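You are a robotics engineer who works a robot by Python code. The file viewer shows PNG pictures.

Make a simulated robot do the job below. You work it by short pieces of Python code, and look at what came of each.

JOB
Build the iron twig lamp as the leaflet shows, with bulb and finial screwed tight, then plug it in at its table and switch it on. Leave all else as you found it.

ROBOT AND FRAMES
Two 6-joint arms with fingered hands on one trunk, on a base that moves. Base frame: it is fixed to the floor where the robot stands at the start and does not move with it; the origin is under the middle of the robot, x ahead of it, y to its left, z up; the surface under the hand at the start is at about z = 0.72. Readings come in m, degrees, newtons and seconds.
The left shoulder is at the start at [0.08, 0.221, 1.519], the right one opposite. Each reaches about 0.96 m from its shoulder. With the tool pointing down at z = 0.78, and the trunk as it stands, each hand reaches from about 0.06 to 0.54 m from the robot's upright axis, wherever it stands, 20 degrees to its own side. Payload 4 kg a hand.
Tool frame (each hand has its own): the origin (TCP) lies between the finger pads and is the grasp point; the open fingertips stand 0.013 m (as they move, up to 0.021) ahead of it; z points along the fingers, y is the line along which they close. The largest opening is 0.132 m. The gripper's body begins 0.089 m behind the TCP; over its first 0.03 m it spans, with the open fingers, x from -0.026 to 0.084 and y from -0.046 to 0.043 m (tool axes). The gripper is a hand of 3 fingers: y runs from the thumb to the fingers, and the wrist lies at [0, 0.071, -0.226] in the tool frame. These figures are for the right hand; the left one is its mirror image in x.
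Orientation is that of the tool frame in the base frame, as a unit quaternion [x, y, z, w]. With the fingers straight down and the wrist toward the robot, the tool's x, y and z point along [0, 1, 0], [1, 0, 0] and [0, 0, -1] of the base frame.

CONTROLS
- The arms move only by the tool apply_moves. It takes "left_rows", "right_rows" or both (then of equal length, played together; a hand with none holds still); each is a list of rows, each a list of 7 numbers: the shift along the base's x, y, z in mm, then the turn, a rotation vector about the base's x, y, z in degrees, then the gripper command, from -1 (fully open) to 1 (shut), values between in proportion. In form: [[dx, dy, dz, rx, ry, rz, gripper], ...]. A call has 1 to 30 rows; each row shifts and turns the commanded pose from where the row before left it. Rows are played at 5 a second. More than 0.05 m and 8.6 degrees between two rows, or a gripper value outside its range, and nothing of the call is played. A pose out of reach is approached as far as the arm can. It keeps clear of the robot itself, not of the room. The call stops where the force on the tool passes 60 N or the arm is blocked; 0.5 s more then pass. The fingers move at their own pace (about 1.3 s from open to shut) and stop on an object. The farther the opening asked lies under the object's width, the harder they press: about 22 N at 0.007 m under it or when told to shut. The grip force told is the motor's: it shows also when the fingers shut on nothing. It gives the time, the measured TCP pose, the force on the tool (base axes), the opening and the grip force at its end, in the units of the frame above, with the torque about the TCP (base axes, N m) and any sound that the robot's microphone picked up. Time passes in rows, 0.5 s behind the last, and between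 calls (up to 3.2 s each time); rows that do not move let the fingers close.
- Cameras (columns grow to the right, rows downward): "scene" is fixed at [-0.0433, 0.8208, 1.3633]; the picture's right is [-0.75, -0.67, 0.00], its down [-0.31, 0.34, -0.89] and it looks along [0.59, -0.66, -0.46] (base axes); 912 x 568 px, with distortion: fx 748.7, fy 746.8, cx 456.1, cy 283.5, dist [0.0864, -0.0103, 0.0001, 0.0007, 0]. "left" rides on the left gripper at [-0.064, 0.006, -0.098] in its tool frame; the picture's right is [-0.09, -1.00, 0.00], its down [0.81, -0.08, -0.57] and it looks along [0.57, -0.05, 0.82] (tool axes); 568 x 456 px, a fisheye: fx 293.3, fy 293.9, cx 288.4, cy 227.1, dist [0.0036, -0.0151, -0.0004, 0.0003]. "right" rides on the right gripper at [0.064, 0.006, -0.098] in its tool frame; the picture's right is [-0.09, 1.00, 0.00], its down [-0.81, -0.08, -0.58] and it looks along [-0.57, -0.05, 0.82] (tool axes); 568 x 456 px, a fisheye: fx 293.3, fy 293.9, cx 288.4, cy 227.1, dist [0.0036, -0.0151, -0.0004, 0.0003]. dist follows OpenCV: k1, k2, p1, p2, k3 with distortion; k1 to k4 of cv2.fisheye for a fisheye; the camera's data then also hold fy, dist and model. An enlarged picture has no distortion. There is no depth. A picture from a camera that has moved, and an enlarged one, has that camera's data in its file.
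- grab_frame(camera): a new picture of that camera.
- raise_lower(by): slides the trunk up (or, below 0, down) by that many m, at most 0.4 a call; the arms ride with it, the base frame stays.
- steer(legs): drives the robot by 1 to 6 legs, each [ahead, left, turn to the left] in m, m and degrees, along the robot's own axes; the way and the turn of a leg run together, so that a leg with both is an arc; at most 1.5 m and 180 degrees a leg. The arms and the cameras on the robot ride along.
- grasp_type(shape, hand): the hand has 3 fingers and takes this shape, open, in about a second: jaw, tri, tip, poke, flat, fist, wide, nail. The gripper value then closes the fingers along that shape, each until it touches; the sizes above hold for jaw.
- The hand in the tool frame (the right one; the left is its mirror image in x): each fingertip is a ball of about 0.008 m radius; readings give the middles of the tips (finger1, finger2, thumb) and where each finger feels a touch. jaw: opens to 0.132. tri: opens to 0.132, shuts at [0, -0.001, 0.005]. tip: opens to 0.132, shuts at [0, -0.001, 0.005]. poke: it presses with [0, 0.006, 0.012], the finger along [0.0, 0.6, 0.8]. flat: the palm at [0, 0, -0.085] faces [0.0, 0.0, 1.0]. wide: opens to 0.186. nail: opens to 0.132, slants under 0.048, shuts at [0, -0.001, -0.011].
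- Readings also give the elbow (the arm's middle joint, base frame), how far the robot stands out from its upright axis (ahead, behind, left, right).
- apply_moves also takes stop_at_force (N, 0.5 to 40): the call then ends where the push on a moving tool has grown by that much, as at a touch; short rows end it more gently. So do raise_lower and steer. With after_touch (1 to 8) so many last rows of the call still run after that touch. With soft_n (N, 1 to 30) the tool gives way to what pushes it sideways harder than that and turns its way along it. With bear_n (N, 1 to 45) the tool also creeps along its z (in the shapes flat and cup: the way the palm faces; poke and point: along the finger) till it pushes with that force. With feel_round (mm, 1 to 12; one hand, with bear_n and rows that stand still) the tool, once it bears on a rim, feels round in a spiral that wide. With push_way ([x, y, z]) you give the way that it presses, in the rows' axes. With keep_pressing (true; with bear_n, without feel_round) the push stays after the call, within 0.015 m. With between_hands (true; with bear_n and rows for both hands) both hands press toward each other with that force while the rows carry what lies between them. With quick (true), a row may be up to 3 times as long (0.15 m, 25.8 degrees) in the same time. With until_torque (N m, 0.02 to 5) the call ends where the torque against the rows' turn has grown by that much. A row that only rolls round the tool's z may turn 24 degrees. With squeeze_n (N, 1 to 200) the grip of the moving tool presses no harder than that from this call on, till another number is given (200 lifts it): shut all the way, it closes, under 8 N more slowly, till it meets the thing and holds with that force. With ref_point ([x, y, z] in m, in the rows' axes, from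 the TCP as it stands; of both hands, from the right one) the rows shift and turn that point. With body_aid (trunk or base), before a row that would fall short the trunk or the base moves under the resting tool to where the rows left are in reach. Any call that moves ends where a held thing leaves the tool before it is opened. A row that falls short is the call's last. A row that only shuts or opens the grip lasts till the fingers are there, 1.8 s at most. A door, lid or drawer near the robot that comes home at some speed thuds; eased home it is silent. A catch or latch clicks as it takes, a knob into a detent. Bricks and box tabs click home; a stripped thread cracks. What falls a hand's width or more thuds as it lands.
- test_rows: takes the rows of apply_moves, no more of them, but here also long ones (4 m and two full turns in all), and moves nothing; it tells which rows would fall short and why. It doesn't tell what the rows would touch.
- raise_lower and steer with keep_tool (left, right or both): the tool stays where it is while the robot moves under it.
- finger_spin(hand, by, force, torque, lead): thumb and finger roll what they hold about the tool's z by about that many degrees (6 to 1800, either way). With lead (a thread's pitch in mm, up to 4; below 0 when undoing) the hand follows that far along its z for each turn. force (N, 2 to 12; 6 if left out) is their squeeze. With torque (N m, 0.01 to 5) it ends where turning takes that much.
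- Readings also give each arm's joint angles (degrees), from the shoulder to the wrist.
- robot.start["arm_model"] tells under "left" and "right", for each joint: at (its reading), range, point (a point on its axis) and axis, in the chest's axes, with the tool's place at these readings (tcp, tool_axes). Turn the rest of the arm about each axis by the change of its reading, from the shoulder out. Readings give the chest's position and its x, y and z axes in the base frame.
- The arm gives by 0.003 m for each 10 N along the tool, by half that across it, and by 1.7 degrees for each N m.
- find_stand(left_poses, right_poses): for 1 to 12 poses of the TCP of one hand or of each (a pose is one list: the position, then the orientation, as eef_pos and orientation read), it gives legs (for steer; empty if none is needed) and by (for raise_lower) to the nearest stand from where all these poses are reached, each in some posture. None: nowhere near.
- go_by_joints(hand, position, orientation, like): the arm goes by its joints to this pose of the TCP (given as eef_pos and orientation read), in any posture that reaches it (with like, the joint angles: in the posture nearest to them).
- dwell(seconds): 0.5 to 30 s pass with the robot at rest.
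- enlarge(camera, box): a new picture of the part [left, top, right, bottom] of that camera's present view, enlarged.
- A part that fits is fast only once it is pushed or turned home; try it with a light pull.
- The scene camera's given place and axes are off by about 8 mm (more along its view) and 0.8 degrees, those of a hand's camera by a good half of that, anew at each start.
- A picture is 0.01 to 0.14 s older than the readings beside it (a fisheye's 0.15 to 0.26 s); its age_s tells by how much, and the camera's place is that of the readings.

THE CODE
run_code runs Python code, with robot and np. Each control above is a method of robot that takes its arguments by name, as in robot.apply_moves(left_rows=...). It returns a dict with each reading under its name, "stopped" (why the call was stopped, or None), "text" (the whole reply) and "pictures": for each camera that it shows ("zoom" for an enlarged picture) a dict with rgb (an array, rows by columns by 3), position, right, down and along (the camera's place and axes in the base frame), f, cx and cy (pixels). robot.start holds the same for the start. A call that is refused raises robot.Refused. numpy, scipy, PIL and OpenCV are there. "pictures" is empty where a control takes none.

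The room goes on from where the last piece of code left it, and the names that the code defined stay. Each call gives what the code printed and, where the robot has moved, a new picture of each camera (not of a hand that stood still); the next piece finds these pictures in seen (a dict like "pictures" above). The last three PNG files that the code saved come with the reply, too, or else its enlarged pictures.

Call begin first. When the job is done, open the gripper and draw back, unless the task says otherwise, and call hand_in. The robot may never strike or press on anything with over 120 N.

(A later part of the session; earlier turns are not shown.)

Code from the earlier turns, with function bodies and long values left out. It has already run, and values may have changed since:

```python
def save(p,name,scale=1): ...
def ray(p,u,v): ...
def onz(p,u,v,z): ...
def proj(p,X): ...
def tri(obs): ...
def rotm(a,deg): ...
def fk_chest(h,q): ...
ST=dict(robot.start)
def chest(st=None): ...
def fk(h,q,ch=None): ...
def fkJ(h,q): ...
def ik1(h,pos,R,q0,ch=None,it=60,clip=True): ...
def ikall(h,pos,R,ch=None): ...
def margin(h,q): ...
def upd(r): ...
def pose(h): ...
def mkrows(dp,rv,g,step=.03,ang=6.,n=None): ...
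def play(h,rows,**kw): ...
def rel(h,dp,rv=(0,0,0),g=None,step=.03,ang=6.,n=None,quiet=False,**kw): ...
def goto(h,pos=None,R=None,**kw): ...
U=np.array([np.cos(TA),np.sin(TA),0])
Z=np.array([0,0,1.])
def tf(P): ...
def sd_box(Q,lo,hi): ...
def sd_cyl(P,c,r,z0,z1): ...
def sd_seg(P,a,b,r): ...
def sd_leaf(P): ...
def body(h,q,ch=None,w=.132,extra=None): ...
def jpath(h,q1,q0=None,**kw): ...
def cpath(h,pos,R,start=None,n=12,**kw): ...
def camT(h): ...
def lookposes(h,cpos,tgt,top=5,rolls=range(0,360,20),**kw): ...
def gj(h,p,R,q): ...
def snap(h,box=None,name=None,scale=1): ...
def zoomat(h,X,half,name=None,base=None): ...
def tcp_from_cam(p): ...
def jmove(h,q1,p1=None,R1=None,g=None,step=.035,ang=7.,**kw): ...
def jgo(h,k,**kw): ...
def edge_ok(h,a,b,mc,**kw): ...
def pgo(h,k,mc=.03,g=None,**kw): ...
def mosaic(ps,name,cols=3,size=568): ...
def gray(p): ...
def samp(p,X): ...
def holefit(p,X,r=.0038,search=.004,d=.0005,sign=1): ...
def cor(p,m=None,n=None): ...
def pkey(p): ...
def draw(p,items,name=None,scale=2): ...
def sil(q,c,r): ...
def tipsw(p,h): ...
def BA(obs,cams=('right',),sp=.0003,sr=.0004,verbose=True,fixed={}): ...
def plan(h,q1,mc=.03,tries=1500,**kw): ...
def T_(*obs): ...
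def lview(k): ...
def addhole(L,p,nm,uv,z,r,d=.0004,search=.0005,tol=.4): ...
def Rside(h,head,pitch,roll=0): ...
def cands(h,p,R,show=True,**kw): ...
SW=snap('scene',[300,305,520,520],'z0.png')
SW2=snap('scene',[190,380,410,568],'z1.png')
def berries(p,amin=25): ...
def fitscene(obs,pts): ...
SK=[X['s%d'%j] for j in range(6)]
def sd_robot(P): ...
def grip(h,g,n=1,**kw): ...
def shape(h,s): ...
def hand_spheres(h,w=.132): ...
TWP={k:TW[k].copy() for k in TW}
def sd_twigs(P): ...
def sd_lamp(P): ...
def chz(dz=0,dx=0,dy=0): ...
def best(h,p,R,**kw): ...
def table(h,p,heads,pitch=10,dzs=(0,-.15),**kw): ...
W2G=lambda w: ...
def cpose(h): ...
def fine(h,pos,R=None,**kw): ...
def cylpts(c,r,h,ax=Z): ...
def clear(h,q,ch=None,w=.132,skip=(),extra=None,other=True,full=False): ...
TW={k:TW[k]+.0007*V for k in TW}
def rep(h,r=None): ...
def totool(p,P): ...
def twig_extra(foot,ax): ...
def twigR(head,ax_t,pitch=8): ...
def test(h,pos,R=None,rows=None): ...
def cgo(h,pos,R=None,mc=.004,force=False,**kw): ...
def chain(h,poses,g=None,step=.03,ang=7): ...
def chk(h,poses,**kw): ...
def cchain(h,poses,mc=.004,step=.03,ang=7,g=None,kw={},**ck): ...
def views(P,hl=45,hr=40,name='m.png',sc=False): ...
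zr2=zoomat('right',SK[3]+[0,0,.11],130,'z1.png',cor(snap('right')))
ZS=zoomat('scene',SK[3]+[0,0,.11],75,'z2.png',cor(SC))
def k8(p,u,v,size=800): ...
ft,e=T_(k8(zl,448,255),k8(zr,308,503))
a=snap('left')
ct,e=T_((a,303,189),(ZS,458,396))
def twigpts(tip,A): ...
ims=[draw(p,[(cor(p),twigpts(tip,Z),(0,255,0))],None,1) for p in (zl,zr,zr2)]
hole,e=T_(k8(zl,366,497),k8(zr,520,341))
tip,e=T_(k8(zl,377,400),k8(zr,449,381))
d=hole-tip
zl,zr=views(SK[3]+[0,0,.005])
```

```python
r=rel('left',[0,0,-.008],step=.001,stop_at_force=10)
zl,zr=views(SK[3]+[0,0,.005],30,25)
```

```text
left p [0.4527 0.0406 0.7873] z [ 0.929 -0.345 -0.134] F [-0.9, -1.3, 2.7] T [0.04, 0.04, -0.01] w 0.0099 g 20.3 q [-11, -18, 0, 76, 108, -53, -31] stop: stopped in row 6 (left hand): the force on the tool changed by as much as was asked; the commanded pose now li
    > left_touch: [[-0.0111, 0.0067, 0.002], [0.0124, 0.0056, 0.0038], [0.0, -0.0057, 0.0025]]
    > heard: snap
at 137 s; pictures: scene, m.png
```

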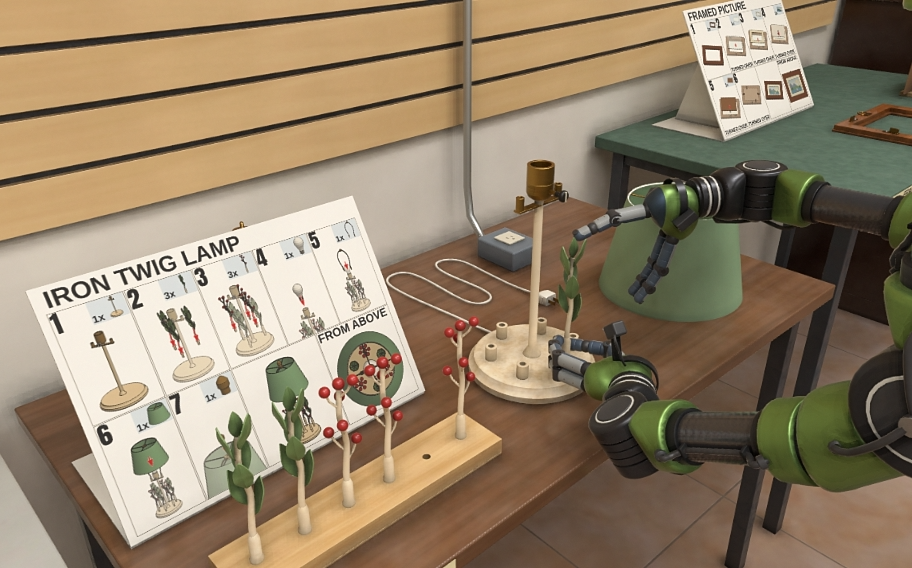

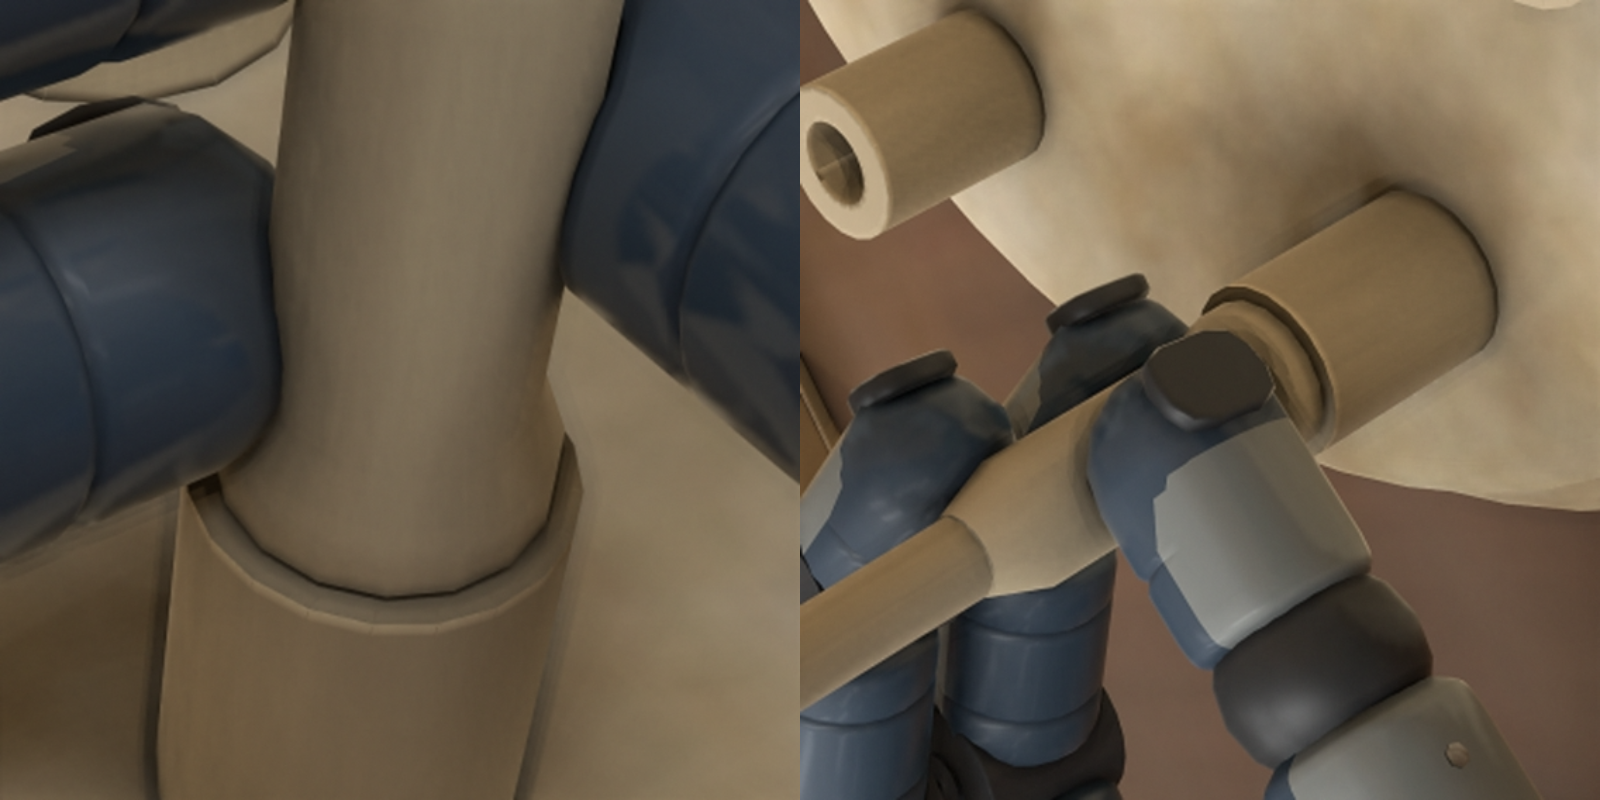

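```python
r=rel('left',[0,0,.004],step=.0005,stop_at_force=5)
grip('left',W2G(.035));rep('left')
TWP[5]=SK[3].copy()
rel('left',[0,0,.004],quiet=True)
rel('left',-.06*np.array([np.cos(np.radians(-20)),np.sin(np.radians(-20)),0])+[0,0,.01],step=.015)
zl,zr=views(SK[3]+[0,0,.005],50,40)
```

```text
left p [0.4527 0.0408 0.7877] z [ 0.929 -0.344 -0.139] F [-0.3, -3.3, -2.5] T [0.1, 0.02, -0.02] w 0.0097 g 19.6 q [-11, -18, 0, 77, 108, -53, -30] stop: stopped in row 8 (left hand): the force on the tool changed by as much as was asked; the commanded pose now li
    > left_touch: [[-0.01, 0.0064, 0.0022], [0.0112, 0.0061, 0.003], [0.0, -0.0056, 0.0029]]
left p [0.4524 0.0418 0.789 ] z [ 0.929 -0.344 -0.137] F [0.0, 0.5, 0.2] T [0.02, -0.01, -0.01] w 0.0357 g 0.2 q [-11, -19, 0, 77, 108, -53, -30] stop: 
left p [0.3951 0.0615 0.8022] z [ 0.929 -0.344 -0.137] F [0.3, 0.1, 0.0] T [0.0, 0.03, -0.04] w 0.0359 g 0.1 q [-7, -28, 0, 85, 106, -56, -30] stop:
at 143 s; pictures: scene, left, m.png
```

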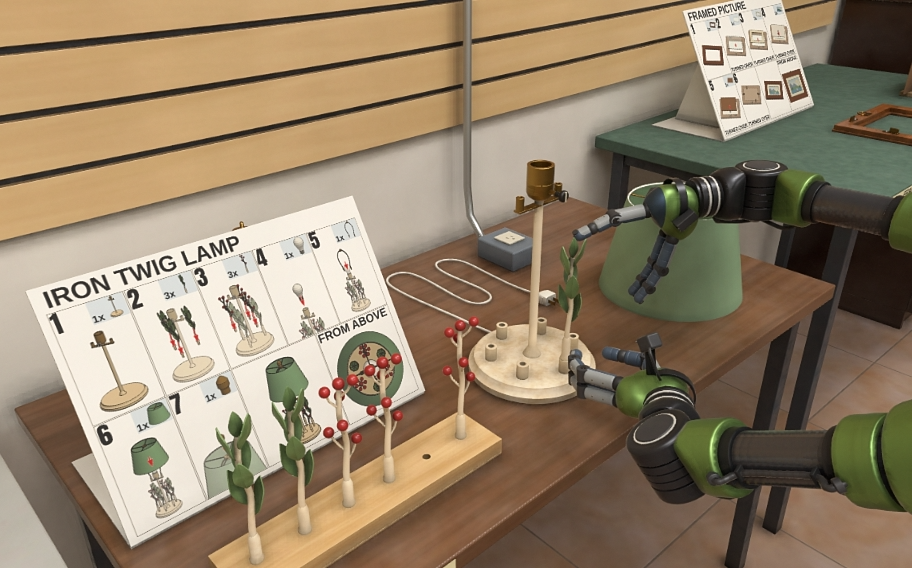

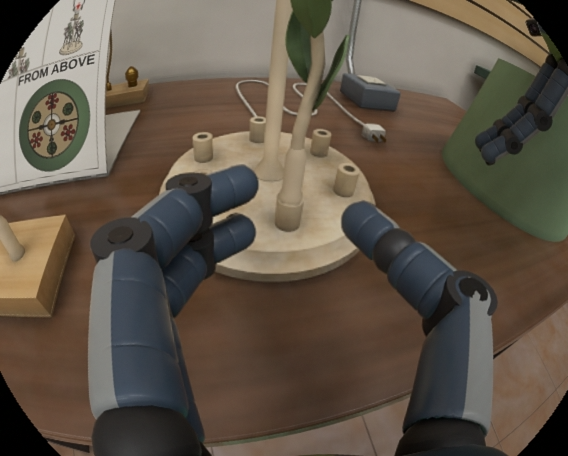

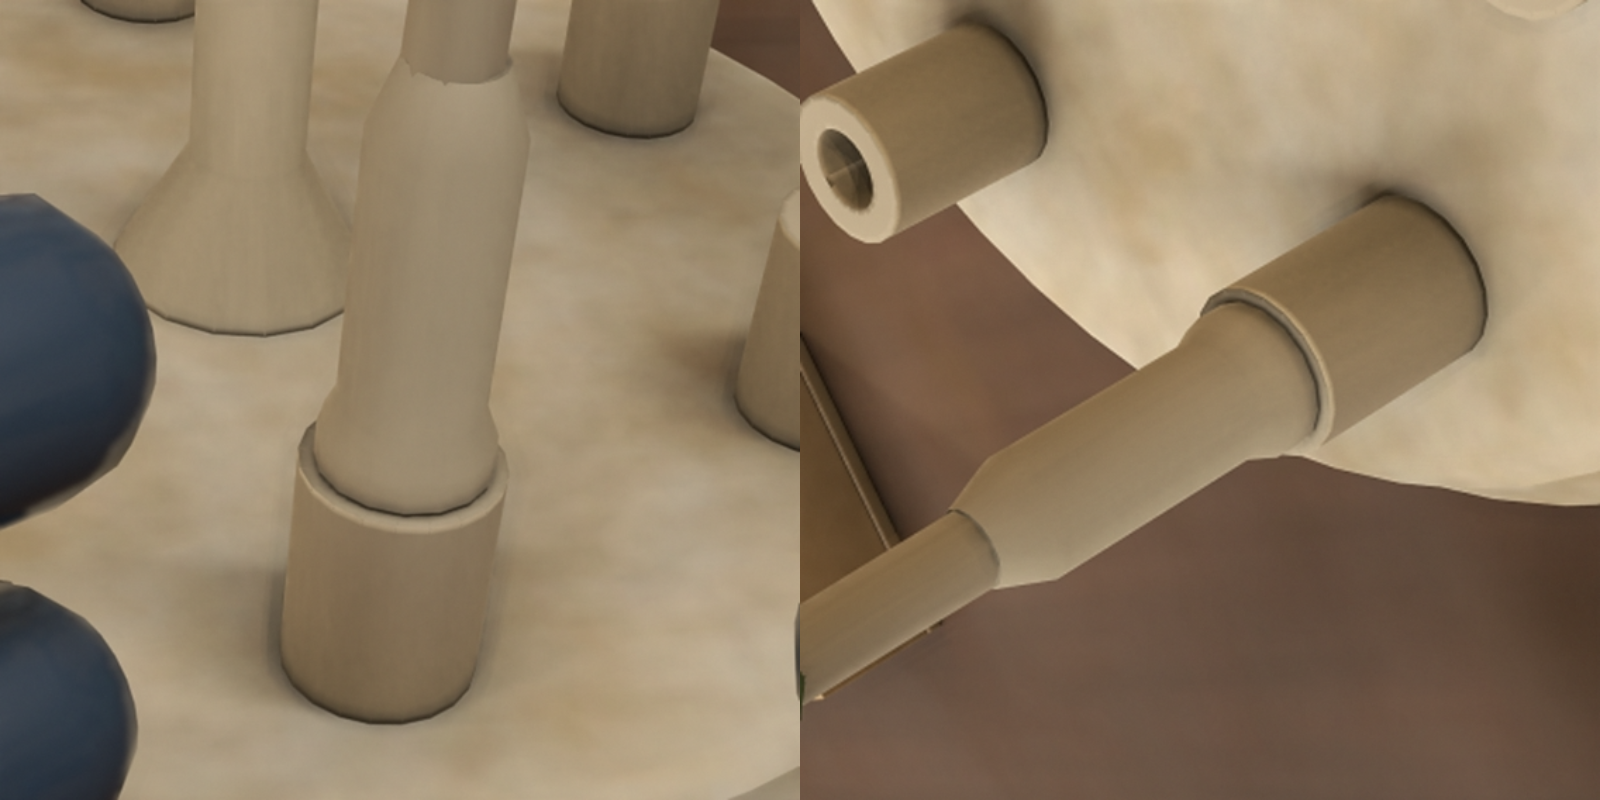

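```python
PK=cands('right',[.60,-.26,1.08],Rside('right',-10,32))[0]
pgo('right',PK)
cchain('left',[([.41,.12,.815],Rside('left',-30,8)),([.395,.2,.81],Rside('left',-27,8)),([.395,.32,.80],Rside('left',-8,8)),([.41,.45,.80],Rside('left',0,8))],mc=0.002)
def trunk(by):
    for h in('left','right'):
        q,ok=ik1(h,*pose(h),ST[h+'_joint angles'],chz(by));print(h,ok,q.round(),clear(h,q,ch=chz(by),other=False,w=ST[h+'_width'],full=True))
        assert ok
    r=upd(robot.raise_lower(by=by,keep_tool='both'));print(ST['chest position'],r['stopped'])
trunk(-.07)
```

```text
[ 13.  -0.   0. 127.  44. -76.  74.] (0.169, 'shade') 20 45
   [  13.   -0.    0.  127. -136.   76. -106.] (0.169, 'shade') 20 225
path 1 mc 0.03
right p [ 0.6015 -0.2613  1.078 ] z [ 0.833 -0.146 -0.533] F [0.5, 0.6, -0.2] T [-0.02, 0.01, 0.02] w 0.132 g 0.0 q [14, -1, 0, 128, 44, -76, 74] stop: 
  check [((0.032, 'twigs'), [22.0, -21.0, 0.0, 84.0, 83.0, -90.0, -22.0]), ((0.029, 'twigs'), [44.0, -18.0, 0.0, 81.0, 75.0, -105.0, -25.0]), ((0.025, 'twigs'), [62.0, -14.0, 0.0, 76.0, 75.0, -104.0, -26.0]), ((0.038, 'twigs'), [70.0, -0.0, 0.0, 63.0, 75.0, -105.0, -26.0])]
left hand would fall short: row 3, 4, 5, 6, 7, 8, 9, 10, 11, 12, 13, 14, 15, 16 (row 3: the arm would meet the robot's body; short by 0.019 m and 3.0 degrees; another posture of the arm reaches the last pose; with body_aid the robot looks for a place from which the rows are in reach)
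left fingertips at the last pose, as now bent (base frame): [[0.416, 0.476, 0.811], [0.412, 0.476, 0.787], [0.413, 0.424, 0.799]]
Traceback (most recent call last):
  File "code46", line 4, in <module>
    cchain('left',[([.41,.12,.815],Rside('left',-30,8)),([.395,.2,.81],Rside('left',-27,8)),([.395,.32,.80],Rside('left',-8,8)),([.41,.45,.80],Rside('left',0,8))],mc=0.002)
    ~~~~~~^^^^^^^^^^^^^^^^^^^^^^^^^^^^^^^^^^^^^^^^^^^^^^^^^^^^^^^^^^^^^^^^^^^^^^^^^^^^^^^^^^^^^^^^^^^^^^^^^^^^^^^^^^^^^^^^^^^^^^^^^^^^^^^^^^^^^^^^^^^^^^^^^^^^^^^^^^^^^^^^^^
  File "code39", line 7, in cchain
    if not test(h,poses[-1][0],None,rows[:30]):raise Exception('reach')
                                               ^^^^^^^^^^^^^^^^^^^^^^^^
Exception: reach
at 145 s; pictures: scene, right
```

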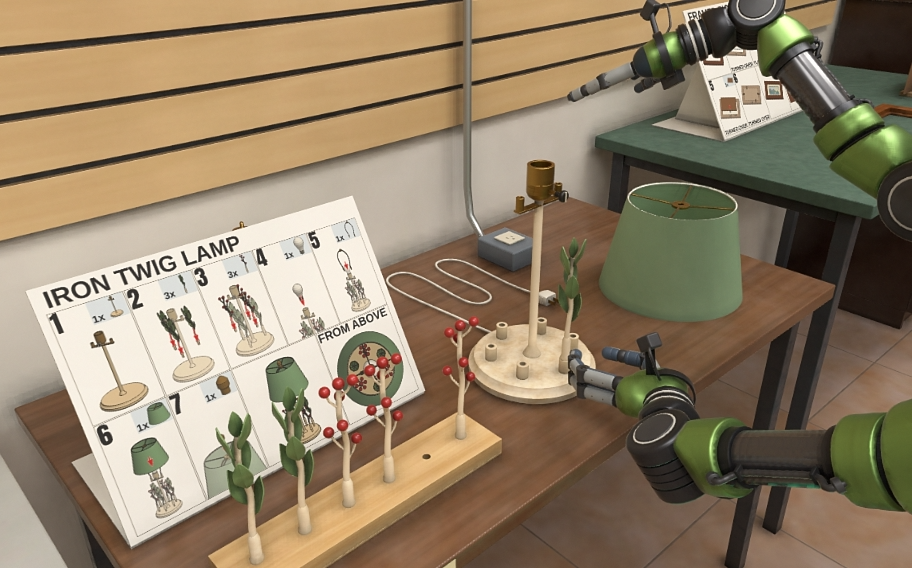

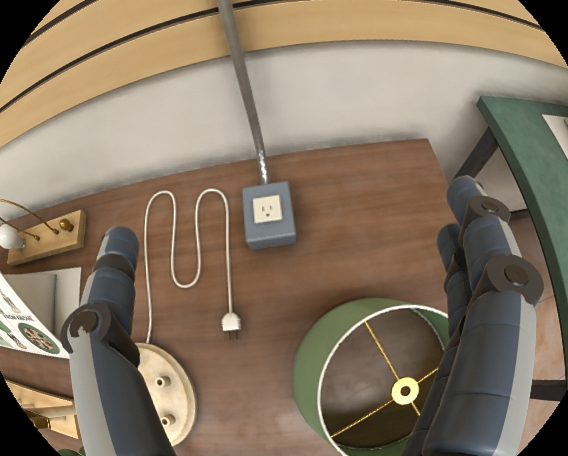

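```python
def probe(h,qs):
    for q in qs:
        q0=np.array(ST[h+'_joint angles']);ps=[fk(h,q0+(np.array(q)-q0)*t)[:2] for t in np.linspace(0,1,8)[1:]]
        rows=chain(h,ps,step=.045,ang=8.5)[:30]
        t=robot.test_rows(**{h+'_rows':rows})['text'].split('\n')[0];print(q,fk(h,q)[2][3].round(3),len(rows),t[:150])
probe('left',[[22,-21,0,84,83,-90,-22],[22,-15,0,84,83,-90,-22],[10,-25,0,84,83,-90,-22],[40,-12,0,76,83,-90,-22],[60,-10,0,70,83,-90,-22],[15,-21,0,84,83,-70,-22],[0,-21,0,84,83,-90,-22]])
```

```text
[22, -21, 0, 84, 83, -90, -22] [-0.016  0.183  1.035] 7 every row is in reach
[22, -15, 0, 84, 83, -90, -22] [0.02  0.198 1.027] 7 every row is in reach
[10, -25, 0, 84, 83, -90, -22] [-0.047  0.199  1.043] 7 every row is in reach
[40, -12, 0, 76, 83, -90, -22] [0.044 0.194 1.025] 7 every row is in reach
[60, -10, 0, 70, 83, -90, -22] [0.062 0.196 1.023] 13 every row is in reach
[15, -21, 0, 84, 83, -70, -22] [-0.02   0.195  1.035] 7 every row is in reach
[0, -21, 0, 84, 83, -90, -22] [-0.023  0.221  1.035] 7 every row is in reach
at 145 s; pictures: scene
```

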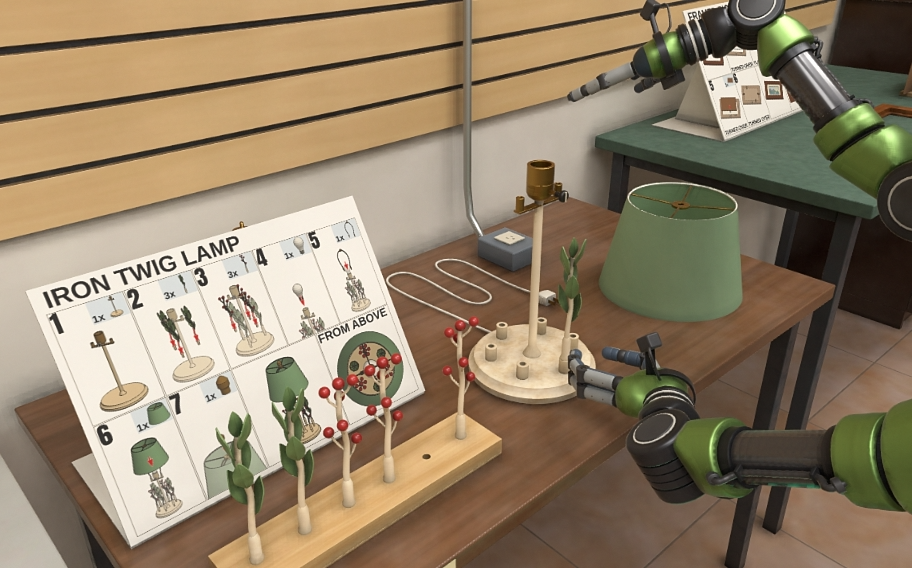

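```python
def trunk(by):
    for h in('left','right'):
        q,ok=ik1(h,*pose(h),ST[h+'_joint angles'],chz(by));print(h,ok,q.round(),clear(h,q,ch=chz(by),other=False,w=ST[h+'_width'],full=True))
        assert ok
    r=upd(robot.raise_lower(by=by,keep_tool='both'));print(ST['chest position'],r['stopped'])
cchain('left',[([.42,.12,.81],Rside('left',-32,8)),([.41,.2,.80],Rside('left',-27,8)),([.41,.32,.795],Rside('left',-8,8)),([.44,.47,.79],Rside('left',-2,8))],mc=0.002)
trunk(-.06)
```

```text
check [((0.031, 'twigs'), [22.0, -18.0, 0.0, 81.0, 82.0, -91.0, -22.0]), ((0.016, 'twigs'), [41.0, -15.0, 0.0, 77.0, 76.0, -103.0, -26.0]), ((0.01, 'twigs'), [59.0, -13.0, 0.0, 74.0, 76.0, -102.0, -26.0]), ((0.014, 'twigs'), [66.0, 8.0, 0.0, 51.0, 75.0, -102.0, -29.0])]
left p [0.4383 0.4705 0.79  ] z [ 0.989 -0.032 -0.141] F [-0.4, 0.4, 0.0] T [-0.01, 0.02, -0.01] w 0.0359 g 0.0 q [67, 6, 0, 53, 74, -103, -28] stop: 
left True [  67.    1.    0.   71.   78. -106.  -16.] {'table': 0.049, 'twigs': 0.016, 'stand': 0.029}
right True [ 13.   6.   0. 132.  43. -84.  82.] {}
[0.0014, 0.0008, 1.3392] None
at 152 s; pictures: scene, left
```

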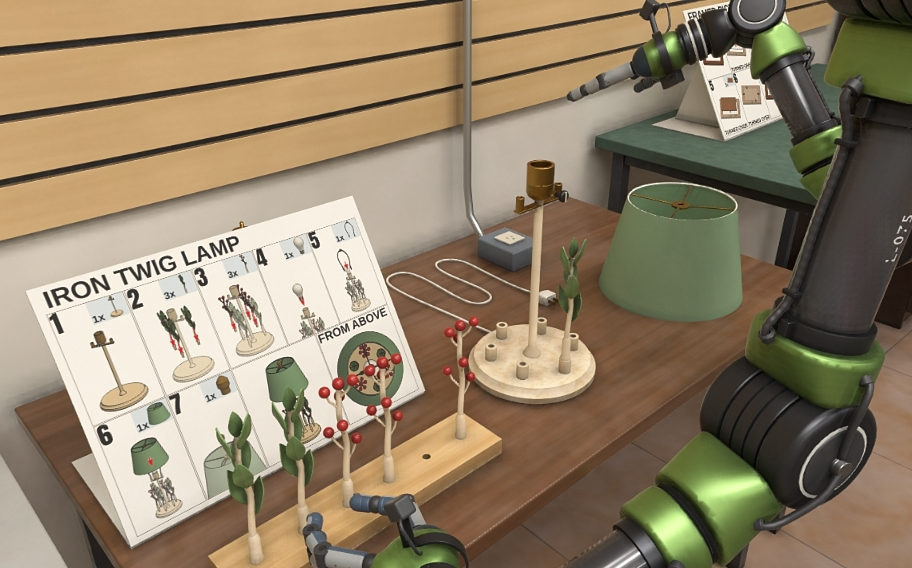

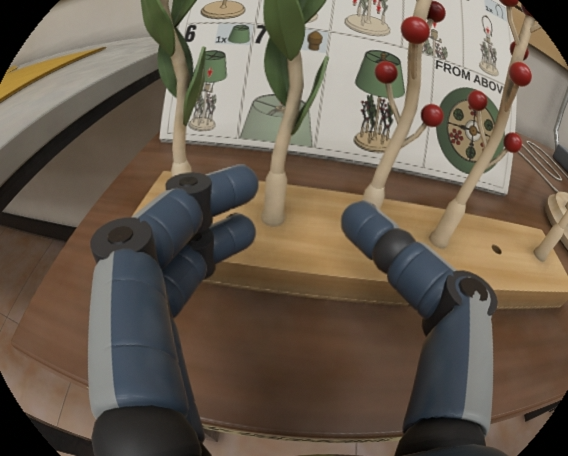

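```python
def pick_approach(k,head=-5.5):
    Rg=Rside('left',head,8);pg=np.r_[TW[k][:2],.7662]-.0045*Rg[:,2];hv=np.array([np.cos(np.radians(head)),np.sin(np.radians(head)),0])
    cgo('left',pg-.035*hv+[0,0,.005],Rg,mc=0.001)
    fine('left',pg+[0,0,.002],Rg,stop_at_force=4)
    fine('left',pg,Rg,stop_at_force=4)
    z=snap('left',[230,160,360,290]);q=cor(z)
    draw(z,[(q,cylpts(np.r_[TW[k][:2],.744],.0073,0),(0,255,0)),(q,cylpts(np.r_[TW[k][:2],.779],.004,0),(0,255,0))],'z0.png',1.3)
    print('foot in tool',totool(z,np.r_[TW[k][:2],.743]));return z
z=pick_approach(2)
```

```text
check {'ok': True, 'clear': (0.007, 'stand'), 'margin': np.float64(8.4), 'jump': 1, 'q': array([  65.4,    8. ,    0. ,   58.6,   75.4, -106.6,  -21.4])}
left p [0.4546 0.4838 0.7717] z [ 0.986 -0.094 -0.138] F [0.3, 0.4, -0.4] T [-0.03, 0.0, -0.07] w 0.0359 g 0.1 q [66, 8, 0, 59, 75, -107, -22] stop: 
left p [0.4896 0.4792 0.7673] z [ 0.986 -0.093 -0.14 ] F [0.5, 0.4, 0.3] T [0.02, -0.01, -0.01] w 0.0359 g 0.0 q [61, 10, 0, 55, 77, -103, -22] stop: 
left p [0.488  0.4796 0.7658] z [ 0.986 -0.093 -0.14 ] F [0.0, -0.1, 0.3] T [-0.02, -0.03, -0.01] w 0.0359 g 0.1 q [61, 10, 0, 55, 77, -102, -22] stop: 
foot in tool [0.0234 0.0006 0.0078]
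at 155 s; pictures: scene, left, z0.png
```

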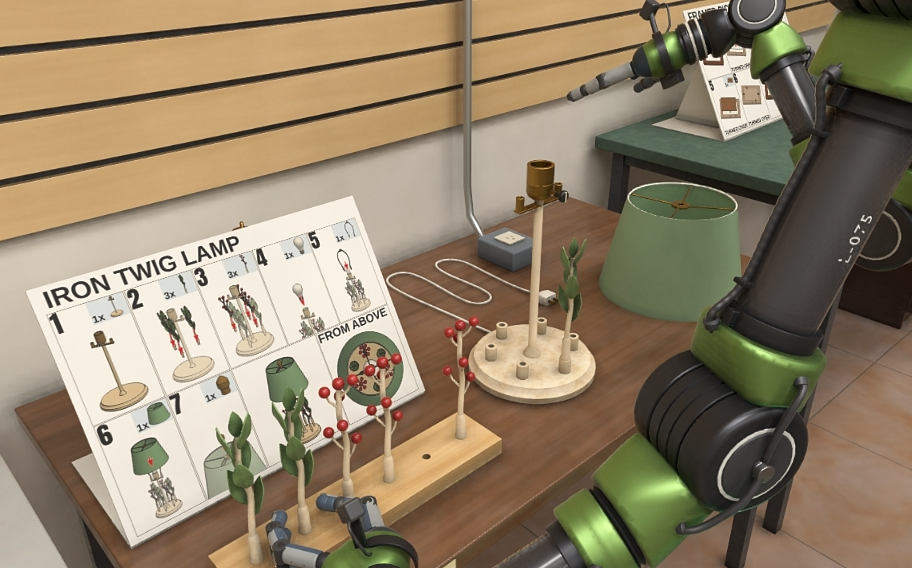

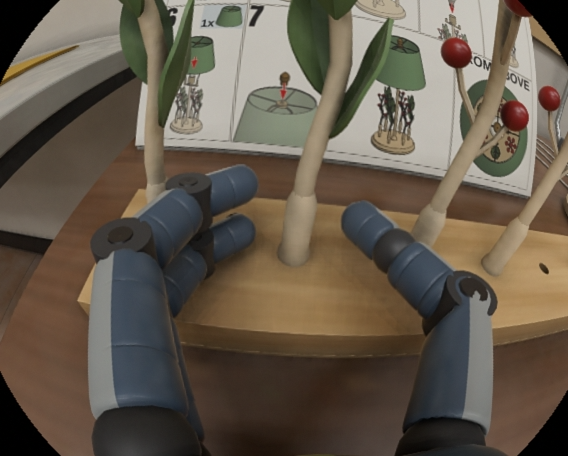

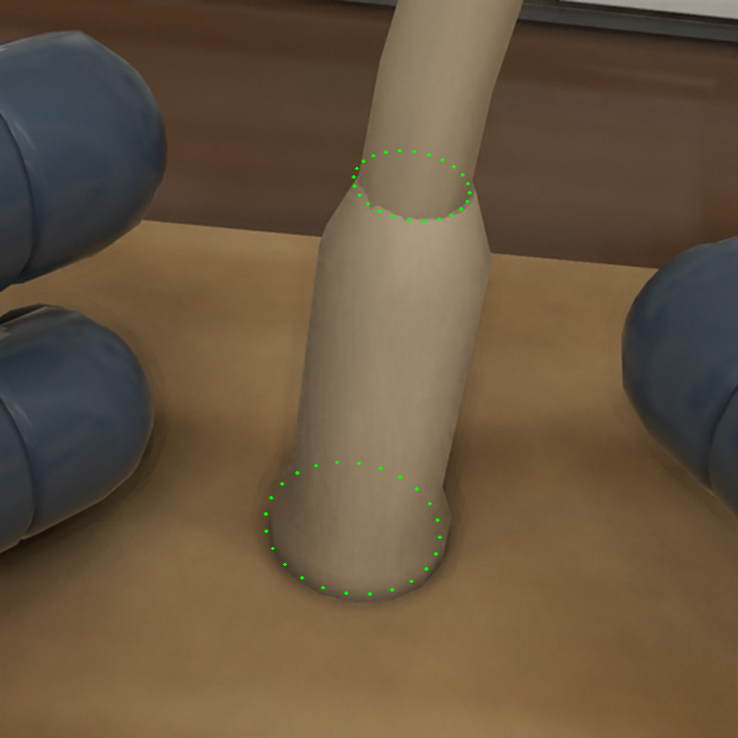

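```python
def pick_close(k,head=-5.5,back=.075):
    hv=np.array([np.cos(np.radians(head)),np.sin(np.radians(head)),0])
    rel('left',[0,0,-.001],quiet=True)
    grip('left',W2G(.02));grip('left',1,squeeze_n=16);grip('left',1,3);rep('left')
    t0,R0,_=cpose('left');Zb=snap('left',[180,0,420,300])
    r=rel('left',[0,0,.036],step=.003,stop_at_force=8);assert not r['stopped']
    TWP[k]=None
    r=rel('left',-back*hv,step=.01,stop_at_force=4);assert not r['stopped']
    Za=snap('left',[180,0,420,300]);mosaic([Zb,Za],'m.png',2)
    return R0.T@Z
ax_t=pick_close(2);print(ax_t)
trunk(.06)
```

```text
left p [0.4898 0.4799 0.7649] z [ 0.986 -0.093 -0.14 ] F [0.3, 0.1, 1.3] T [-0.01, 0.0, 0.01] w 0.0095 g 15.5 q [61, 10, 0, 54, 77, -102, -22] stop: 
    > left_touch: [[-0.0084, 0.0058, 0.0025], [0.0118, 0.0063, 0.0041], [-0.0007, -0.0063, 0.0017]]
left p [0.4888 0.4778 0.7798] z [ 0.987 -0.091 -0.134] F [-0.1, 1.4, -0.1] T [0.0, -0.02, 0.02] w 0.0007 g 16.1 q [61, 9, 0, 59, 78, -103, -20] stop: stopped in row 7 (left hand): the held thing left the tool; the commanded pose is now the measured one
Traceback (most recent call last):
  File "code50", line 12, in <module>
    ax_t=pick_close(2);print(ax_t)
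  File "code50", line 7, in pick_close
    r=rel('left',[0,0,.036],step=.003,stop_at_force=8);assert not r['stopped']
                                                              ^^^^^^^^^^^^^^^^
AssertionError
at 161 s; pictures: scene, left, 252_zoom.png
```

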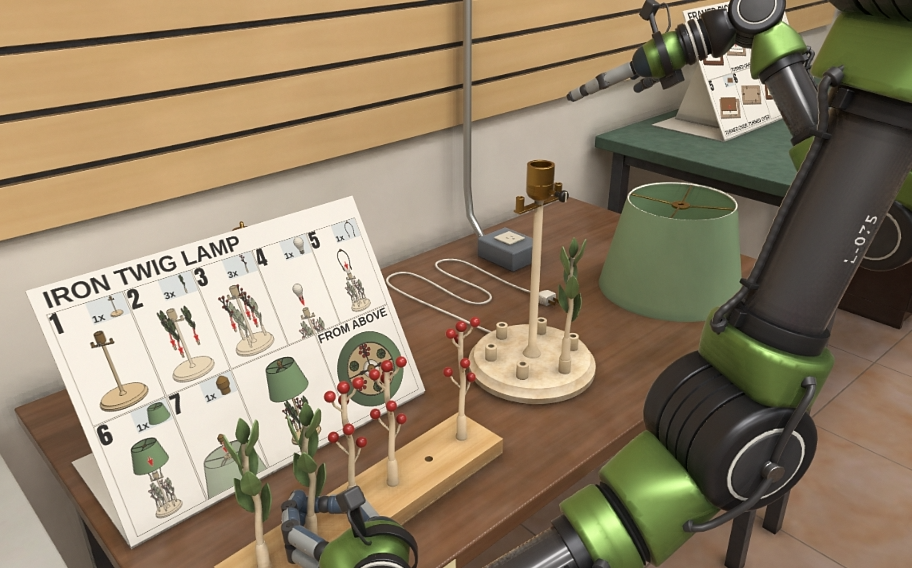

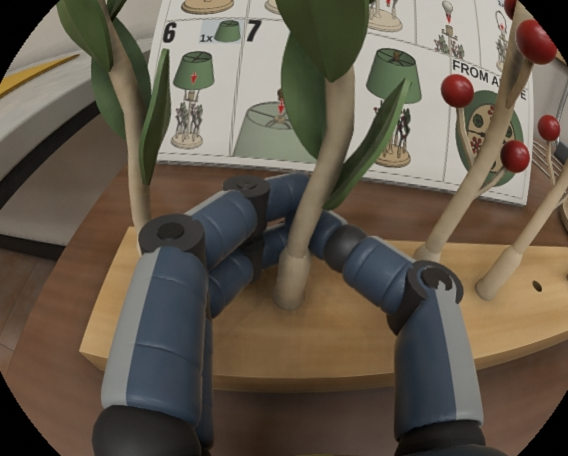

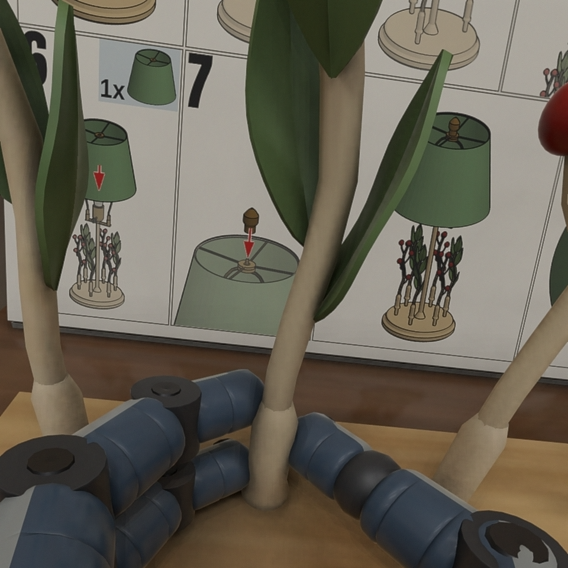

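```python
grip('left',W2G(.036));rep('left')
rel('left',-.06*U,step=.01,stop_at_force=4)
a=snap('left');z=snap('left',[150,130,450,330],'z0.png')
s=snap('scene',[190,380,410,568],'z1.png');s2=snap('scene',[300,305,520,520],'z2.png')
```

```text
left p [0.4888 0.4776 0.7794] z [ 0.987 -0.091 -0.134] F [-0.6, 0.1, 0.4] T [-0.01, -0.02, 0.02] w 0.035 g 0.0 q [61, 9, 0, 59, 78, -103, -20] stop: 
left p [0.4293 0.4853 0.7795] z [ 0.986 -0.091 -0.137] F [-0.1, 0.3, 0.2] T [0.0, 0.03, -0.01] w 0.0351 g 0.1 q [70, 5, 0, 64, 74, -111, -21] stop:
at 166 s; pictures: scene, left, z0.png, z1.png, z2.png
```

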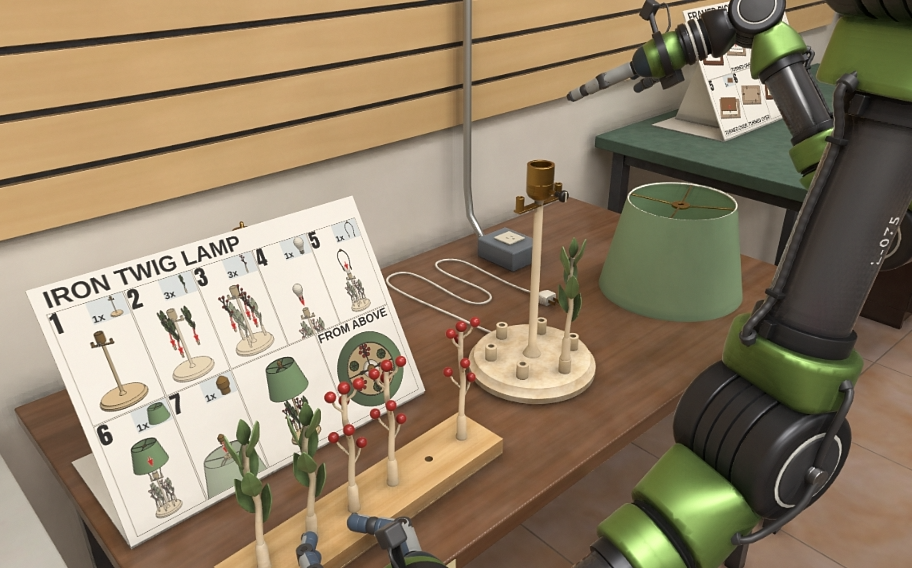

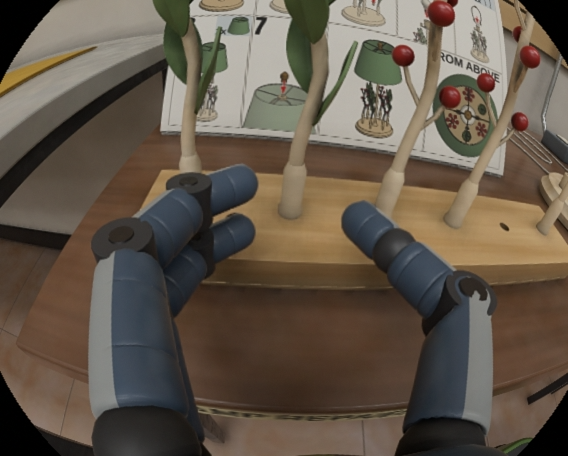

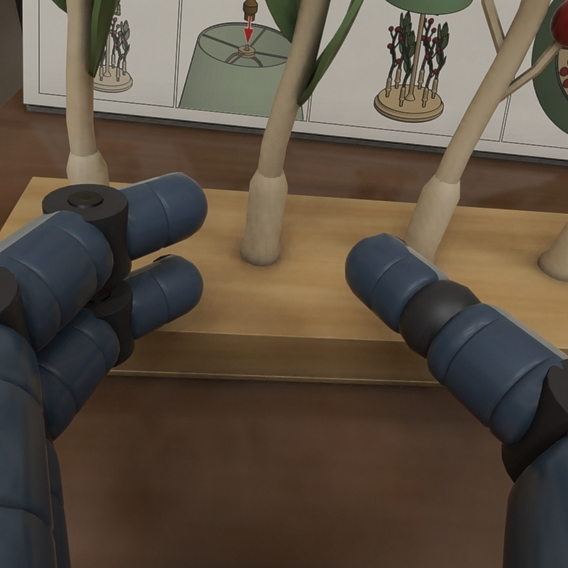

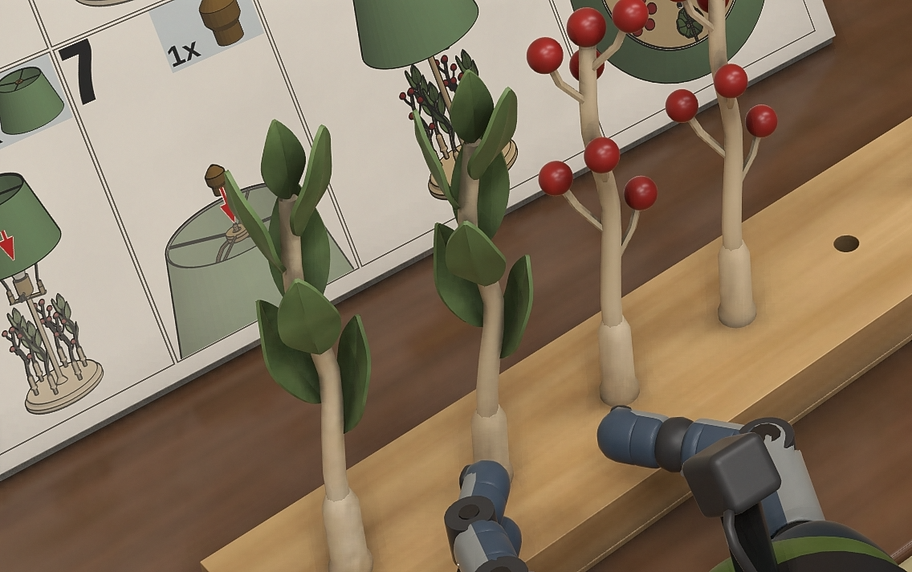

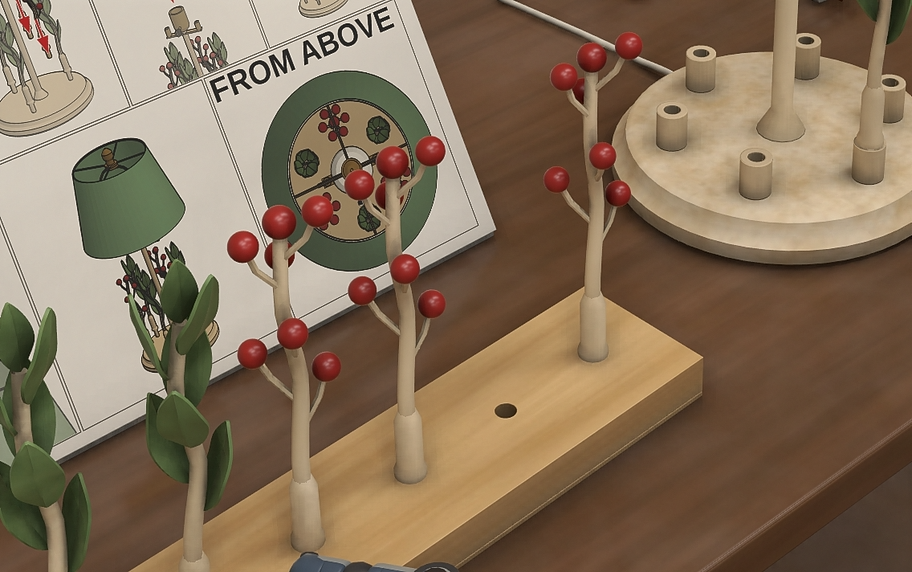

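```python
f2=onz(cor(z),260,255,.744);c2,e=T_((z,270,172),(s,487,410));print('foot2',f2,'collar top',c2,e)
f1=onz(cor(s),351,570,.744);f3=onz(cor(s),619,391,.744);f4=onz(cor(s2),410,471,.744);f5=onz(cor(s2),506,411,.743);f6=onz(cor(s2),593,351,.744)
old={3:onz(cor(SW2),603,375,.744),4:onz(cor(SW),401,461,.744),6:onz(cor(SW),590,349,.744)}
for k,f in((3,f3),(4,f4),(6,f6)):print(k,f,f-old[k],TW[k])
print(f1,f5)
rel('left',[-.02,0,.075])
a2=snap('left');z2=snap('left',[170,0,420,300],'z0.png');s=snap('scene',[190,380,410,568],'z1.png')
```

```text
foot2 [0.4808 0.4798 0.744 ] collar top [0.4751 0.4814 0.7815] [0.5, 0.5]
3 [0.4784 0.4217 0.744 ] [-0.0108  0.0015  0.    ] [0.4882 0.4213 0.744 ]
4 [0.4758 0.3638 0.744 ] [-0.0077  0.0018  0.    ] [0.4827 0.3636 0.744 ]
6 [0.4697 0.2478 0.744 ] [-0.0021  0.0002  0.    ] [0.4716 0.2481 0.744 ]
[0.4833 0.5381 0.744 ] [0.4721 0.3059 0.743 ]
left p [0.4148 0.4858 0.8391] z [ 0.986 -0.089 -0.137] F [-0.5, 0.1, 0.2] T [-0.02, 0.0, -0.01] w 0.0351 g 0.1 q [72, 1, 0, 80, 78, -116, -9] stop: 
    > left hand out of reach, approached as far as the arm can: row 3 (row 3: joint 5 at its end (1 is at the shoulder); short by 0.016 m and 0.0 degrees)
at 167 s; pictures: scene, left, z0.png, z1.png
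```

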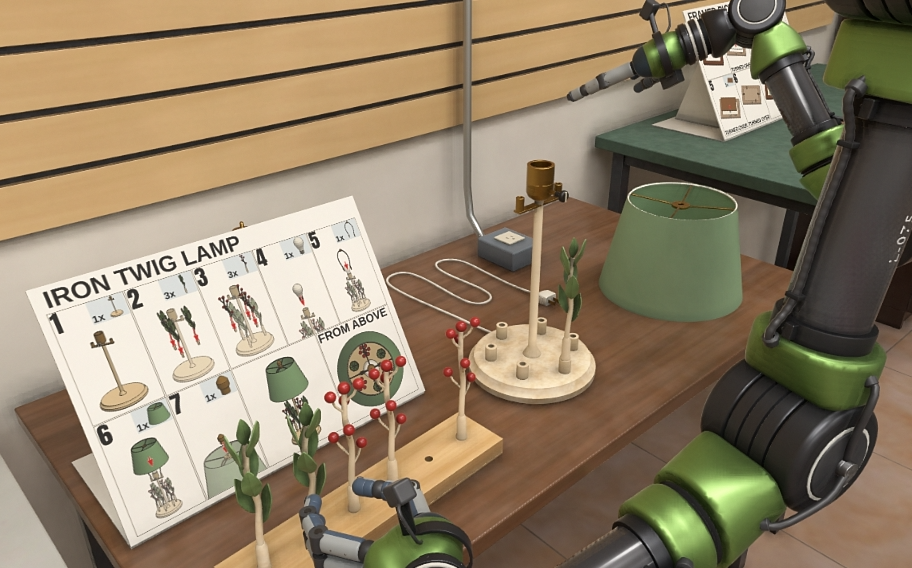

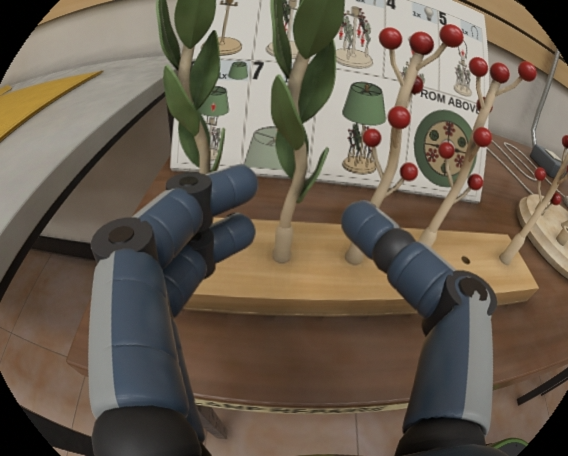

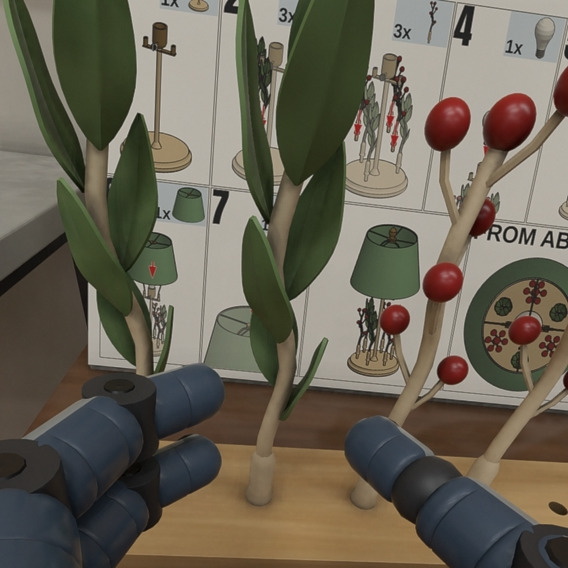

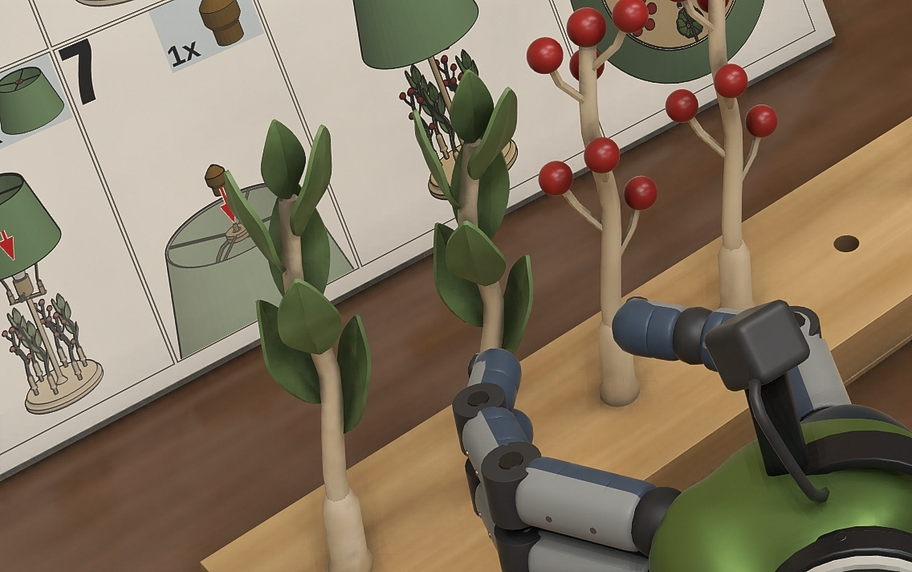

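```python
d=np.array([.4833,.5381,0])-np.array([.4697,.2478,0]);d/=np.linalg.norm(d)
TW={k:np.array([.4697,.2480,.744])+(6-k)*.058*d for k in range(1,7)};print(TW)
for k in TW:
    if k!=5:TWP[k]=TW[k].copy()
print('top2',onz(cor(s),466,178,.903)-TW[2],'top1',onz(cor(s),287,200,.903)-TW[1])
HD=-2.7;hv=np.array([np.cos(np.radians(HD)),np.sin(np.radians(HD)),0]);Rg=Rside('left',HD,7)
p=np.r_[TW[2][:2],.788]
cgo('left',p-.045*hv,Rg,mc=0)
grip('left',W2G(.002));rep('left')
fine('left',p-.018*hv,Rg,step=.003,stop_at_force=2.5)
s=snap('scene',[190,380,410,568],'z1.png');z=snap('left',[180,0,420,300],'z0.png')
```

```text
{1: array([0.4833, 0.5377, 0.744 ]), 2: array([0.4806, 0.4797, 0.744 ]), 3: array([0.4778, 0.4218, 0.744 ]), 4: array([0.4751, 0.3639, 0.744 ]), 5: array([0.4724, 0.3059, 0.744 ]), 6: array([0.4697, 0.248 , 0.744 ])}
top2 [-0.0287  0.0136  0.159 ] top1 [ 0.0018 -0.001   0.159 ]
  check {'ok': True, 'clear': (0.012, 'twigs'), 'margin': np.float64(0.8), 'jump': 1, 'q': array([  68. ,    3.4,    0. ,   66.8,   77.3, -107.5,  -18.3])}
left p [0.435  0.4814 0.7872] z [ 0.992 -0.042 -0.121] F [-0.6, -0.1, 0.5] T [0.03, 0.04, -0.02] w 0.0354 g 0.1 q [69, 3, 0, 67, 77, -108, -18] stop: 
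left p [0.435  0.4813 0.7871] z [ 0.991 -0.042 -0.126] F [-0.4, 0.6, 1.2] T [-0.01, 0.0, 0.02] w 0.0 g 16.1 q [69, 3, 0, 68, 77, -108, -18] stop: 
left p [0.4638 0.48   0.7875] z [ 0.992 -0.044 -0.114] F [-0.2, -0.4, 0.0] T [0.0, 0.04, 0.0] w 0.0 g 16.1 q [65, 5, 0, 65, 79, -104, -18] stop:
at 172 s; pictures: scene, left, z1.png, z0.png
```

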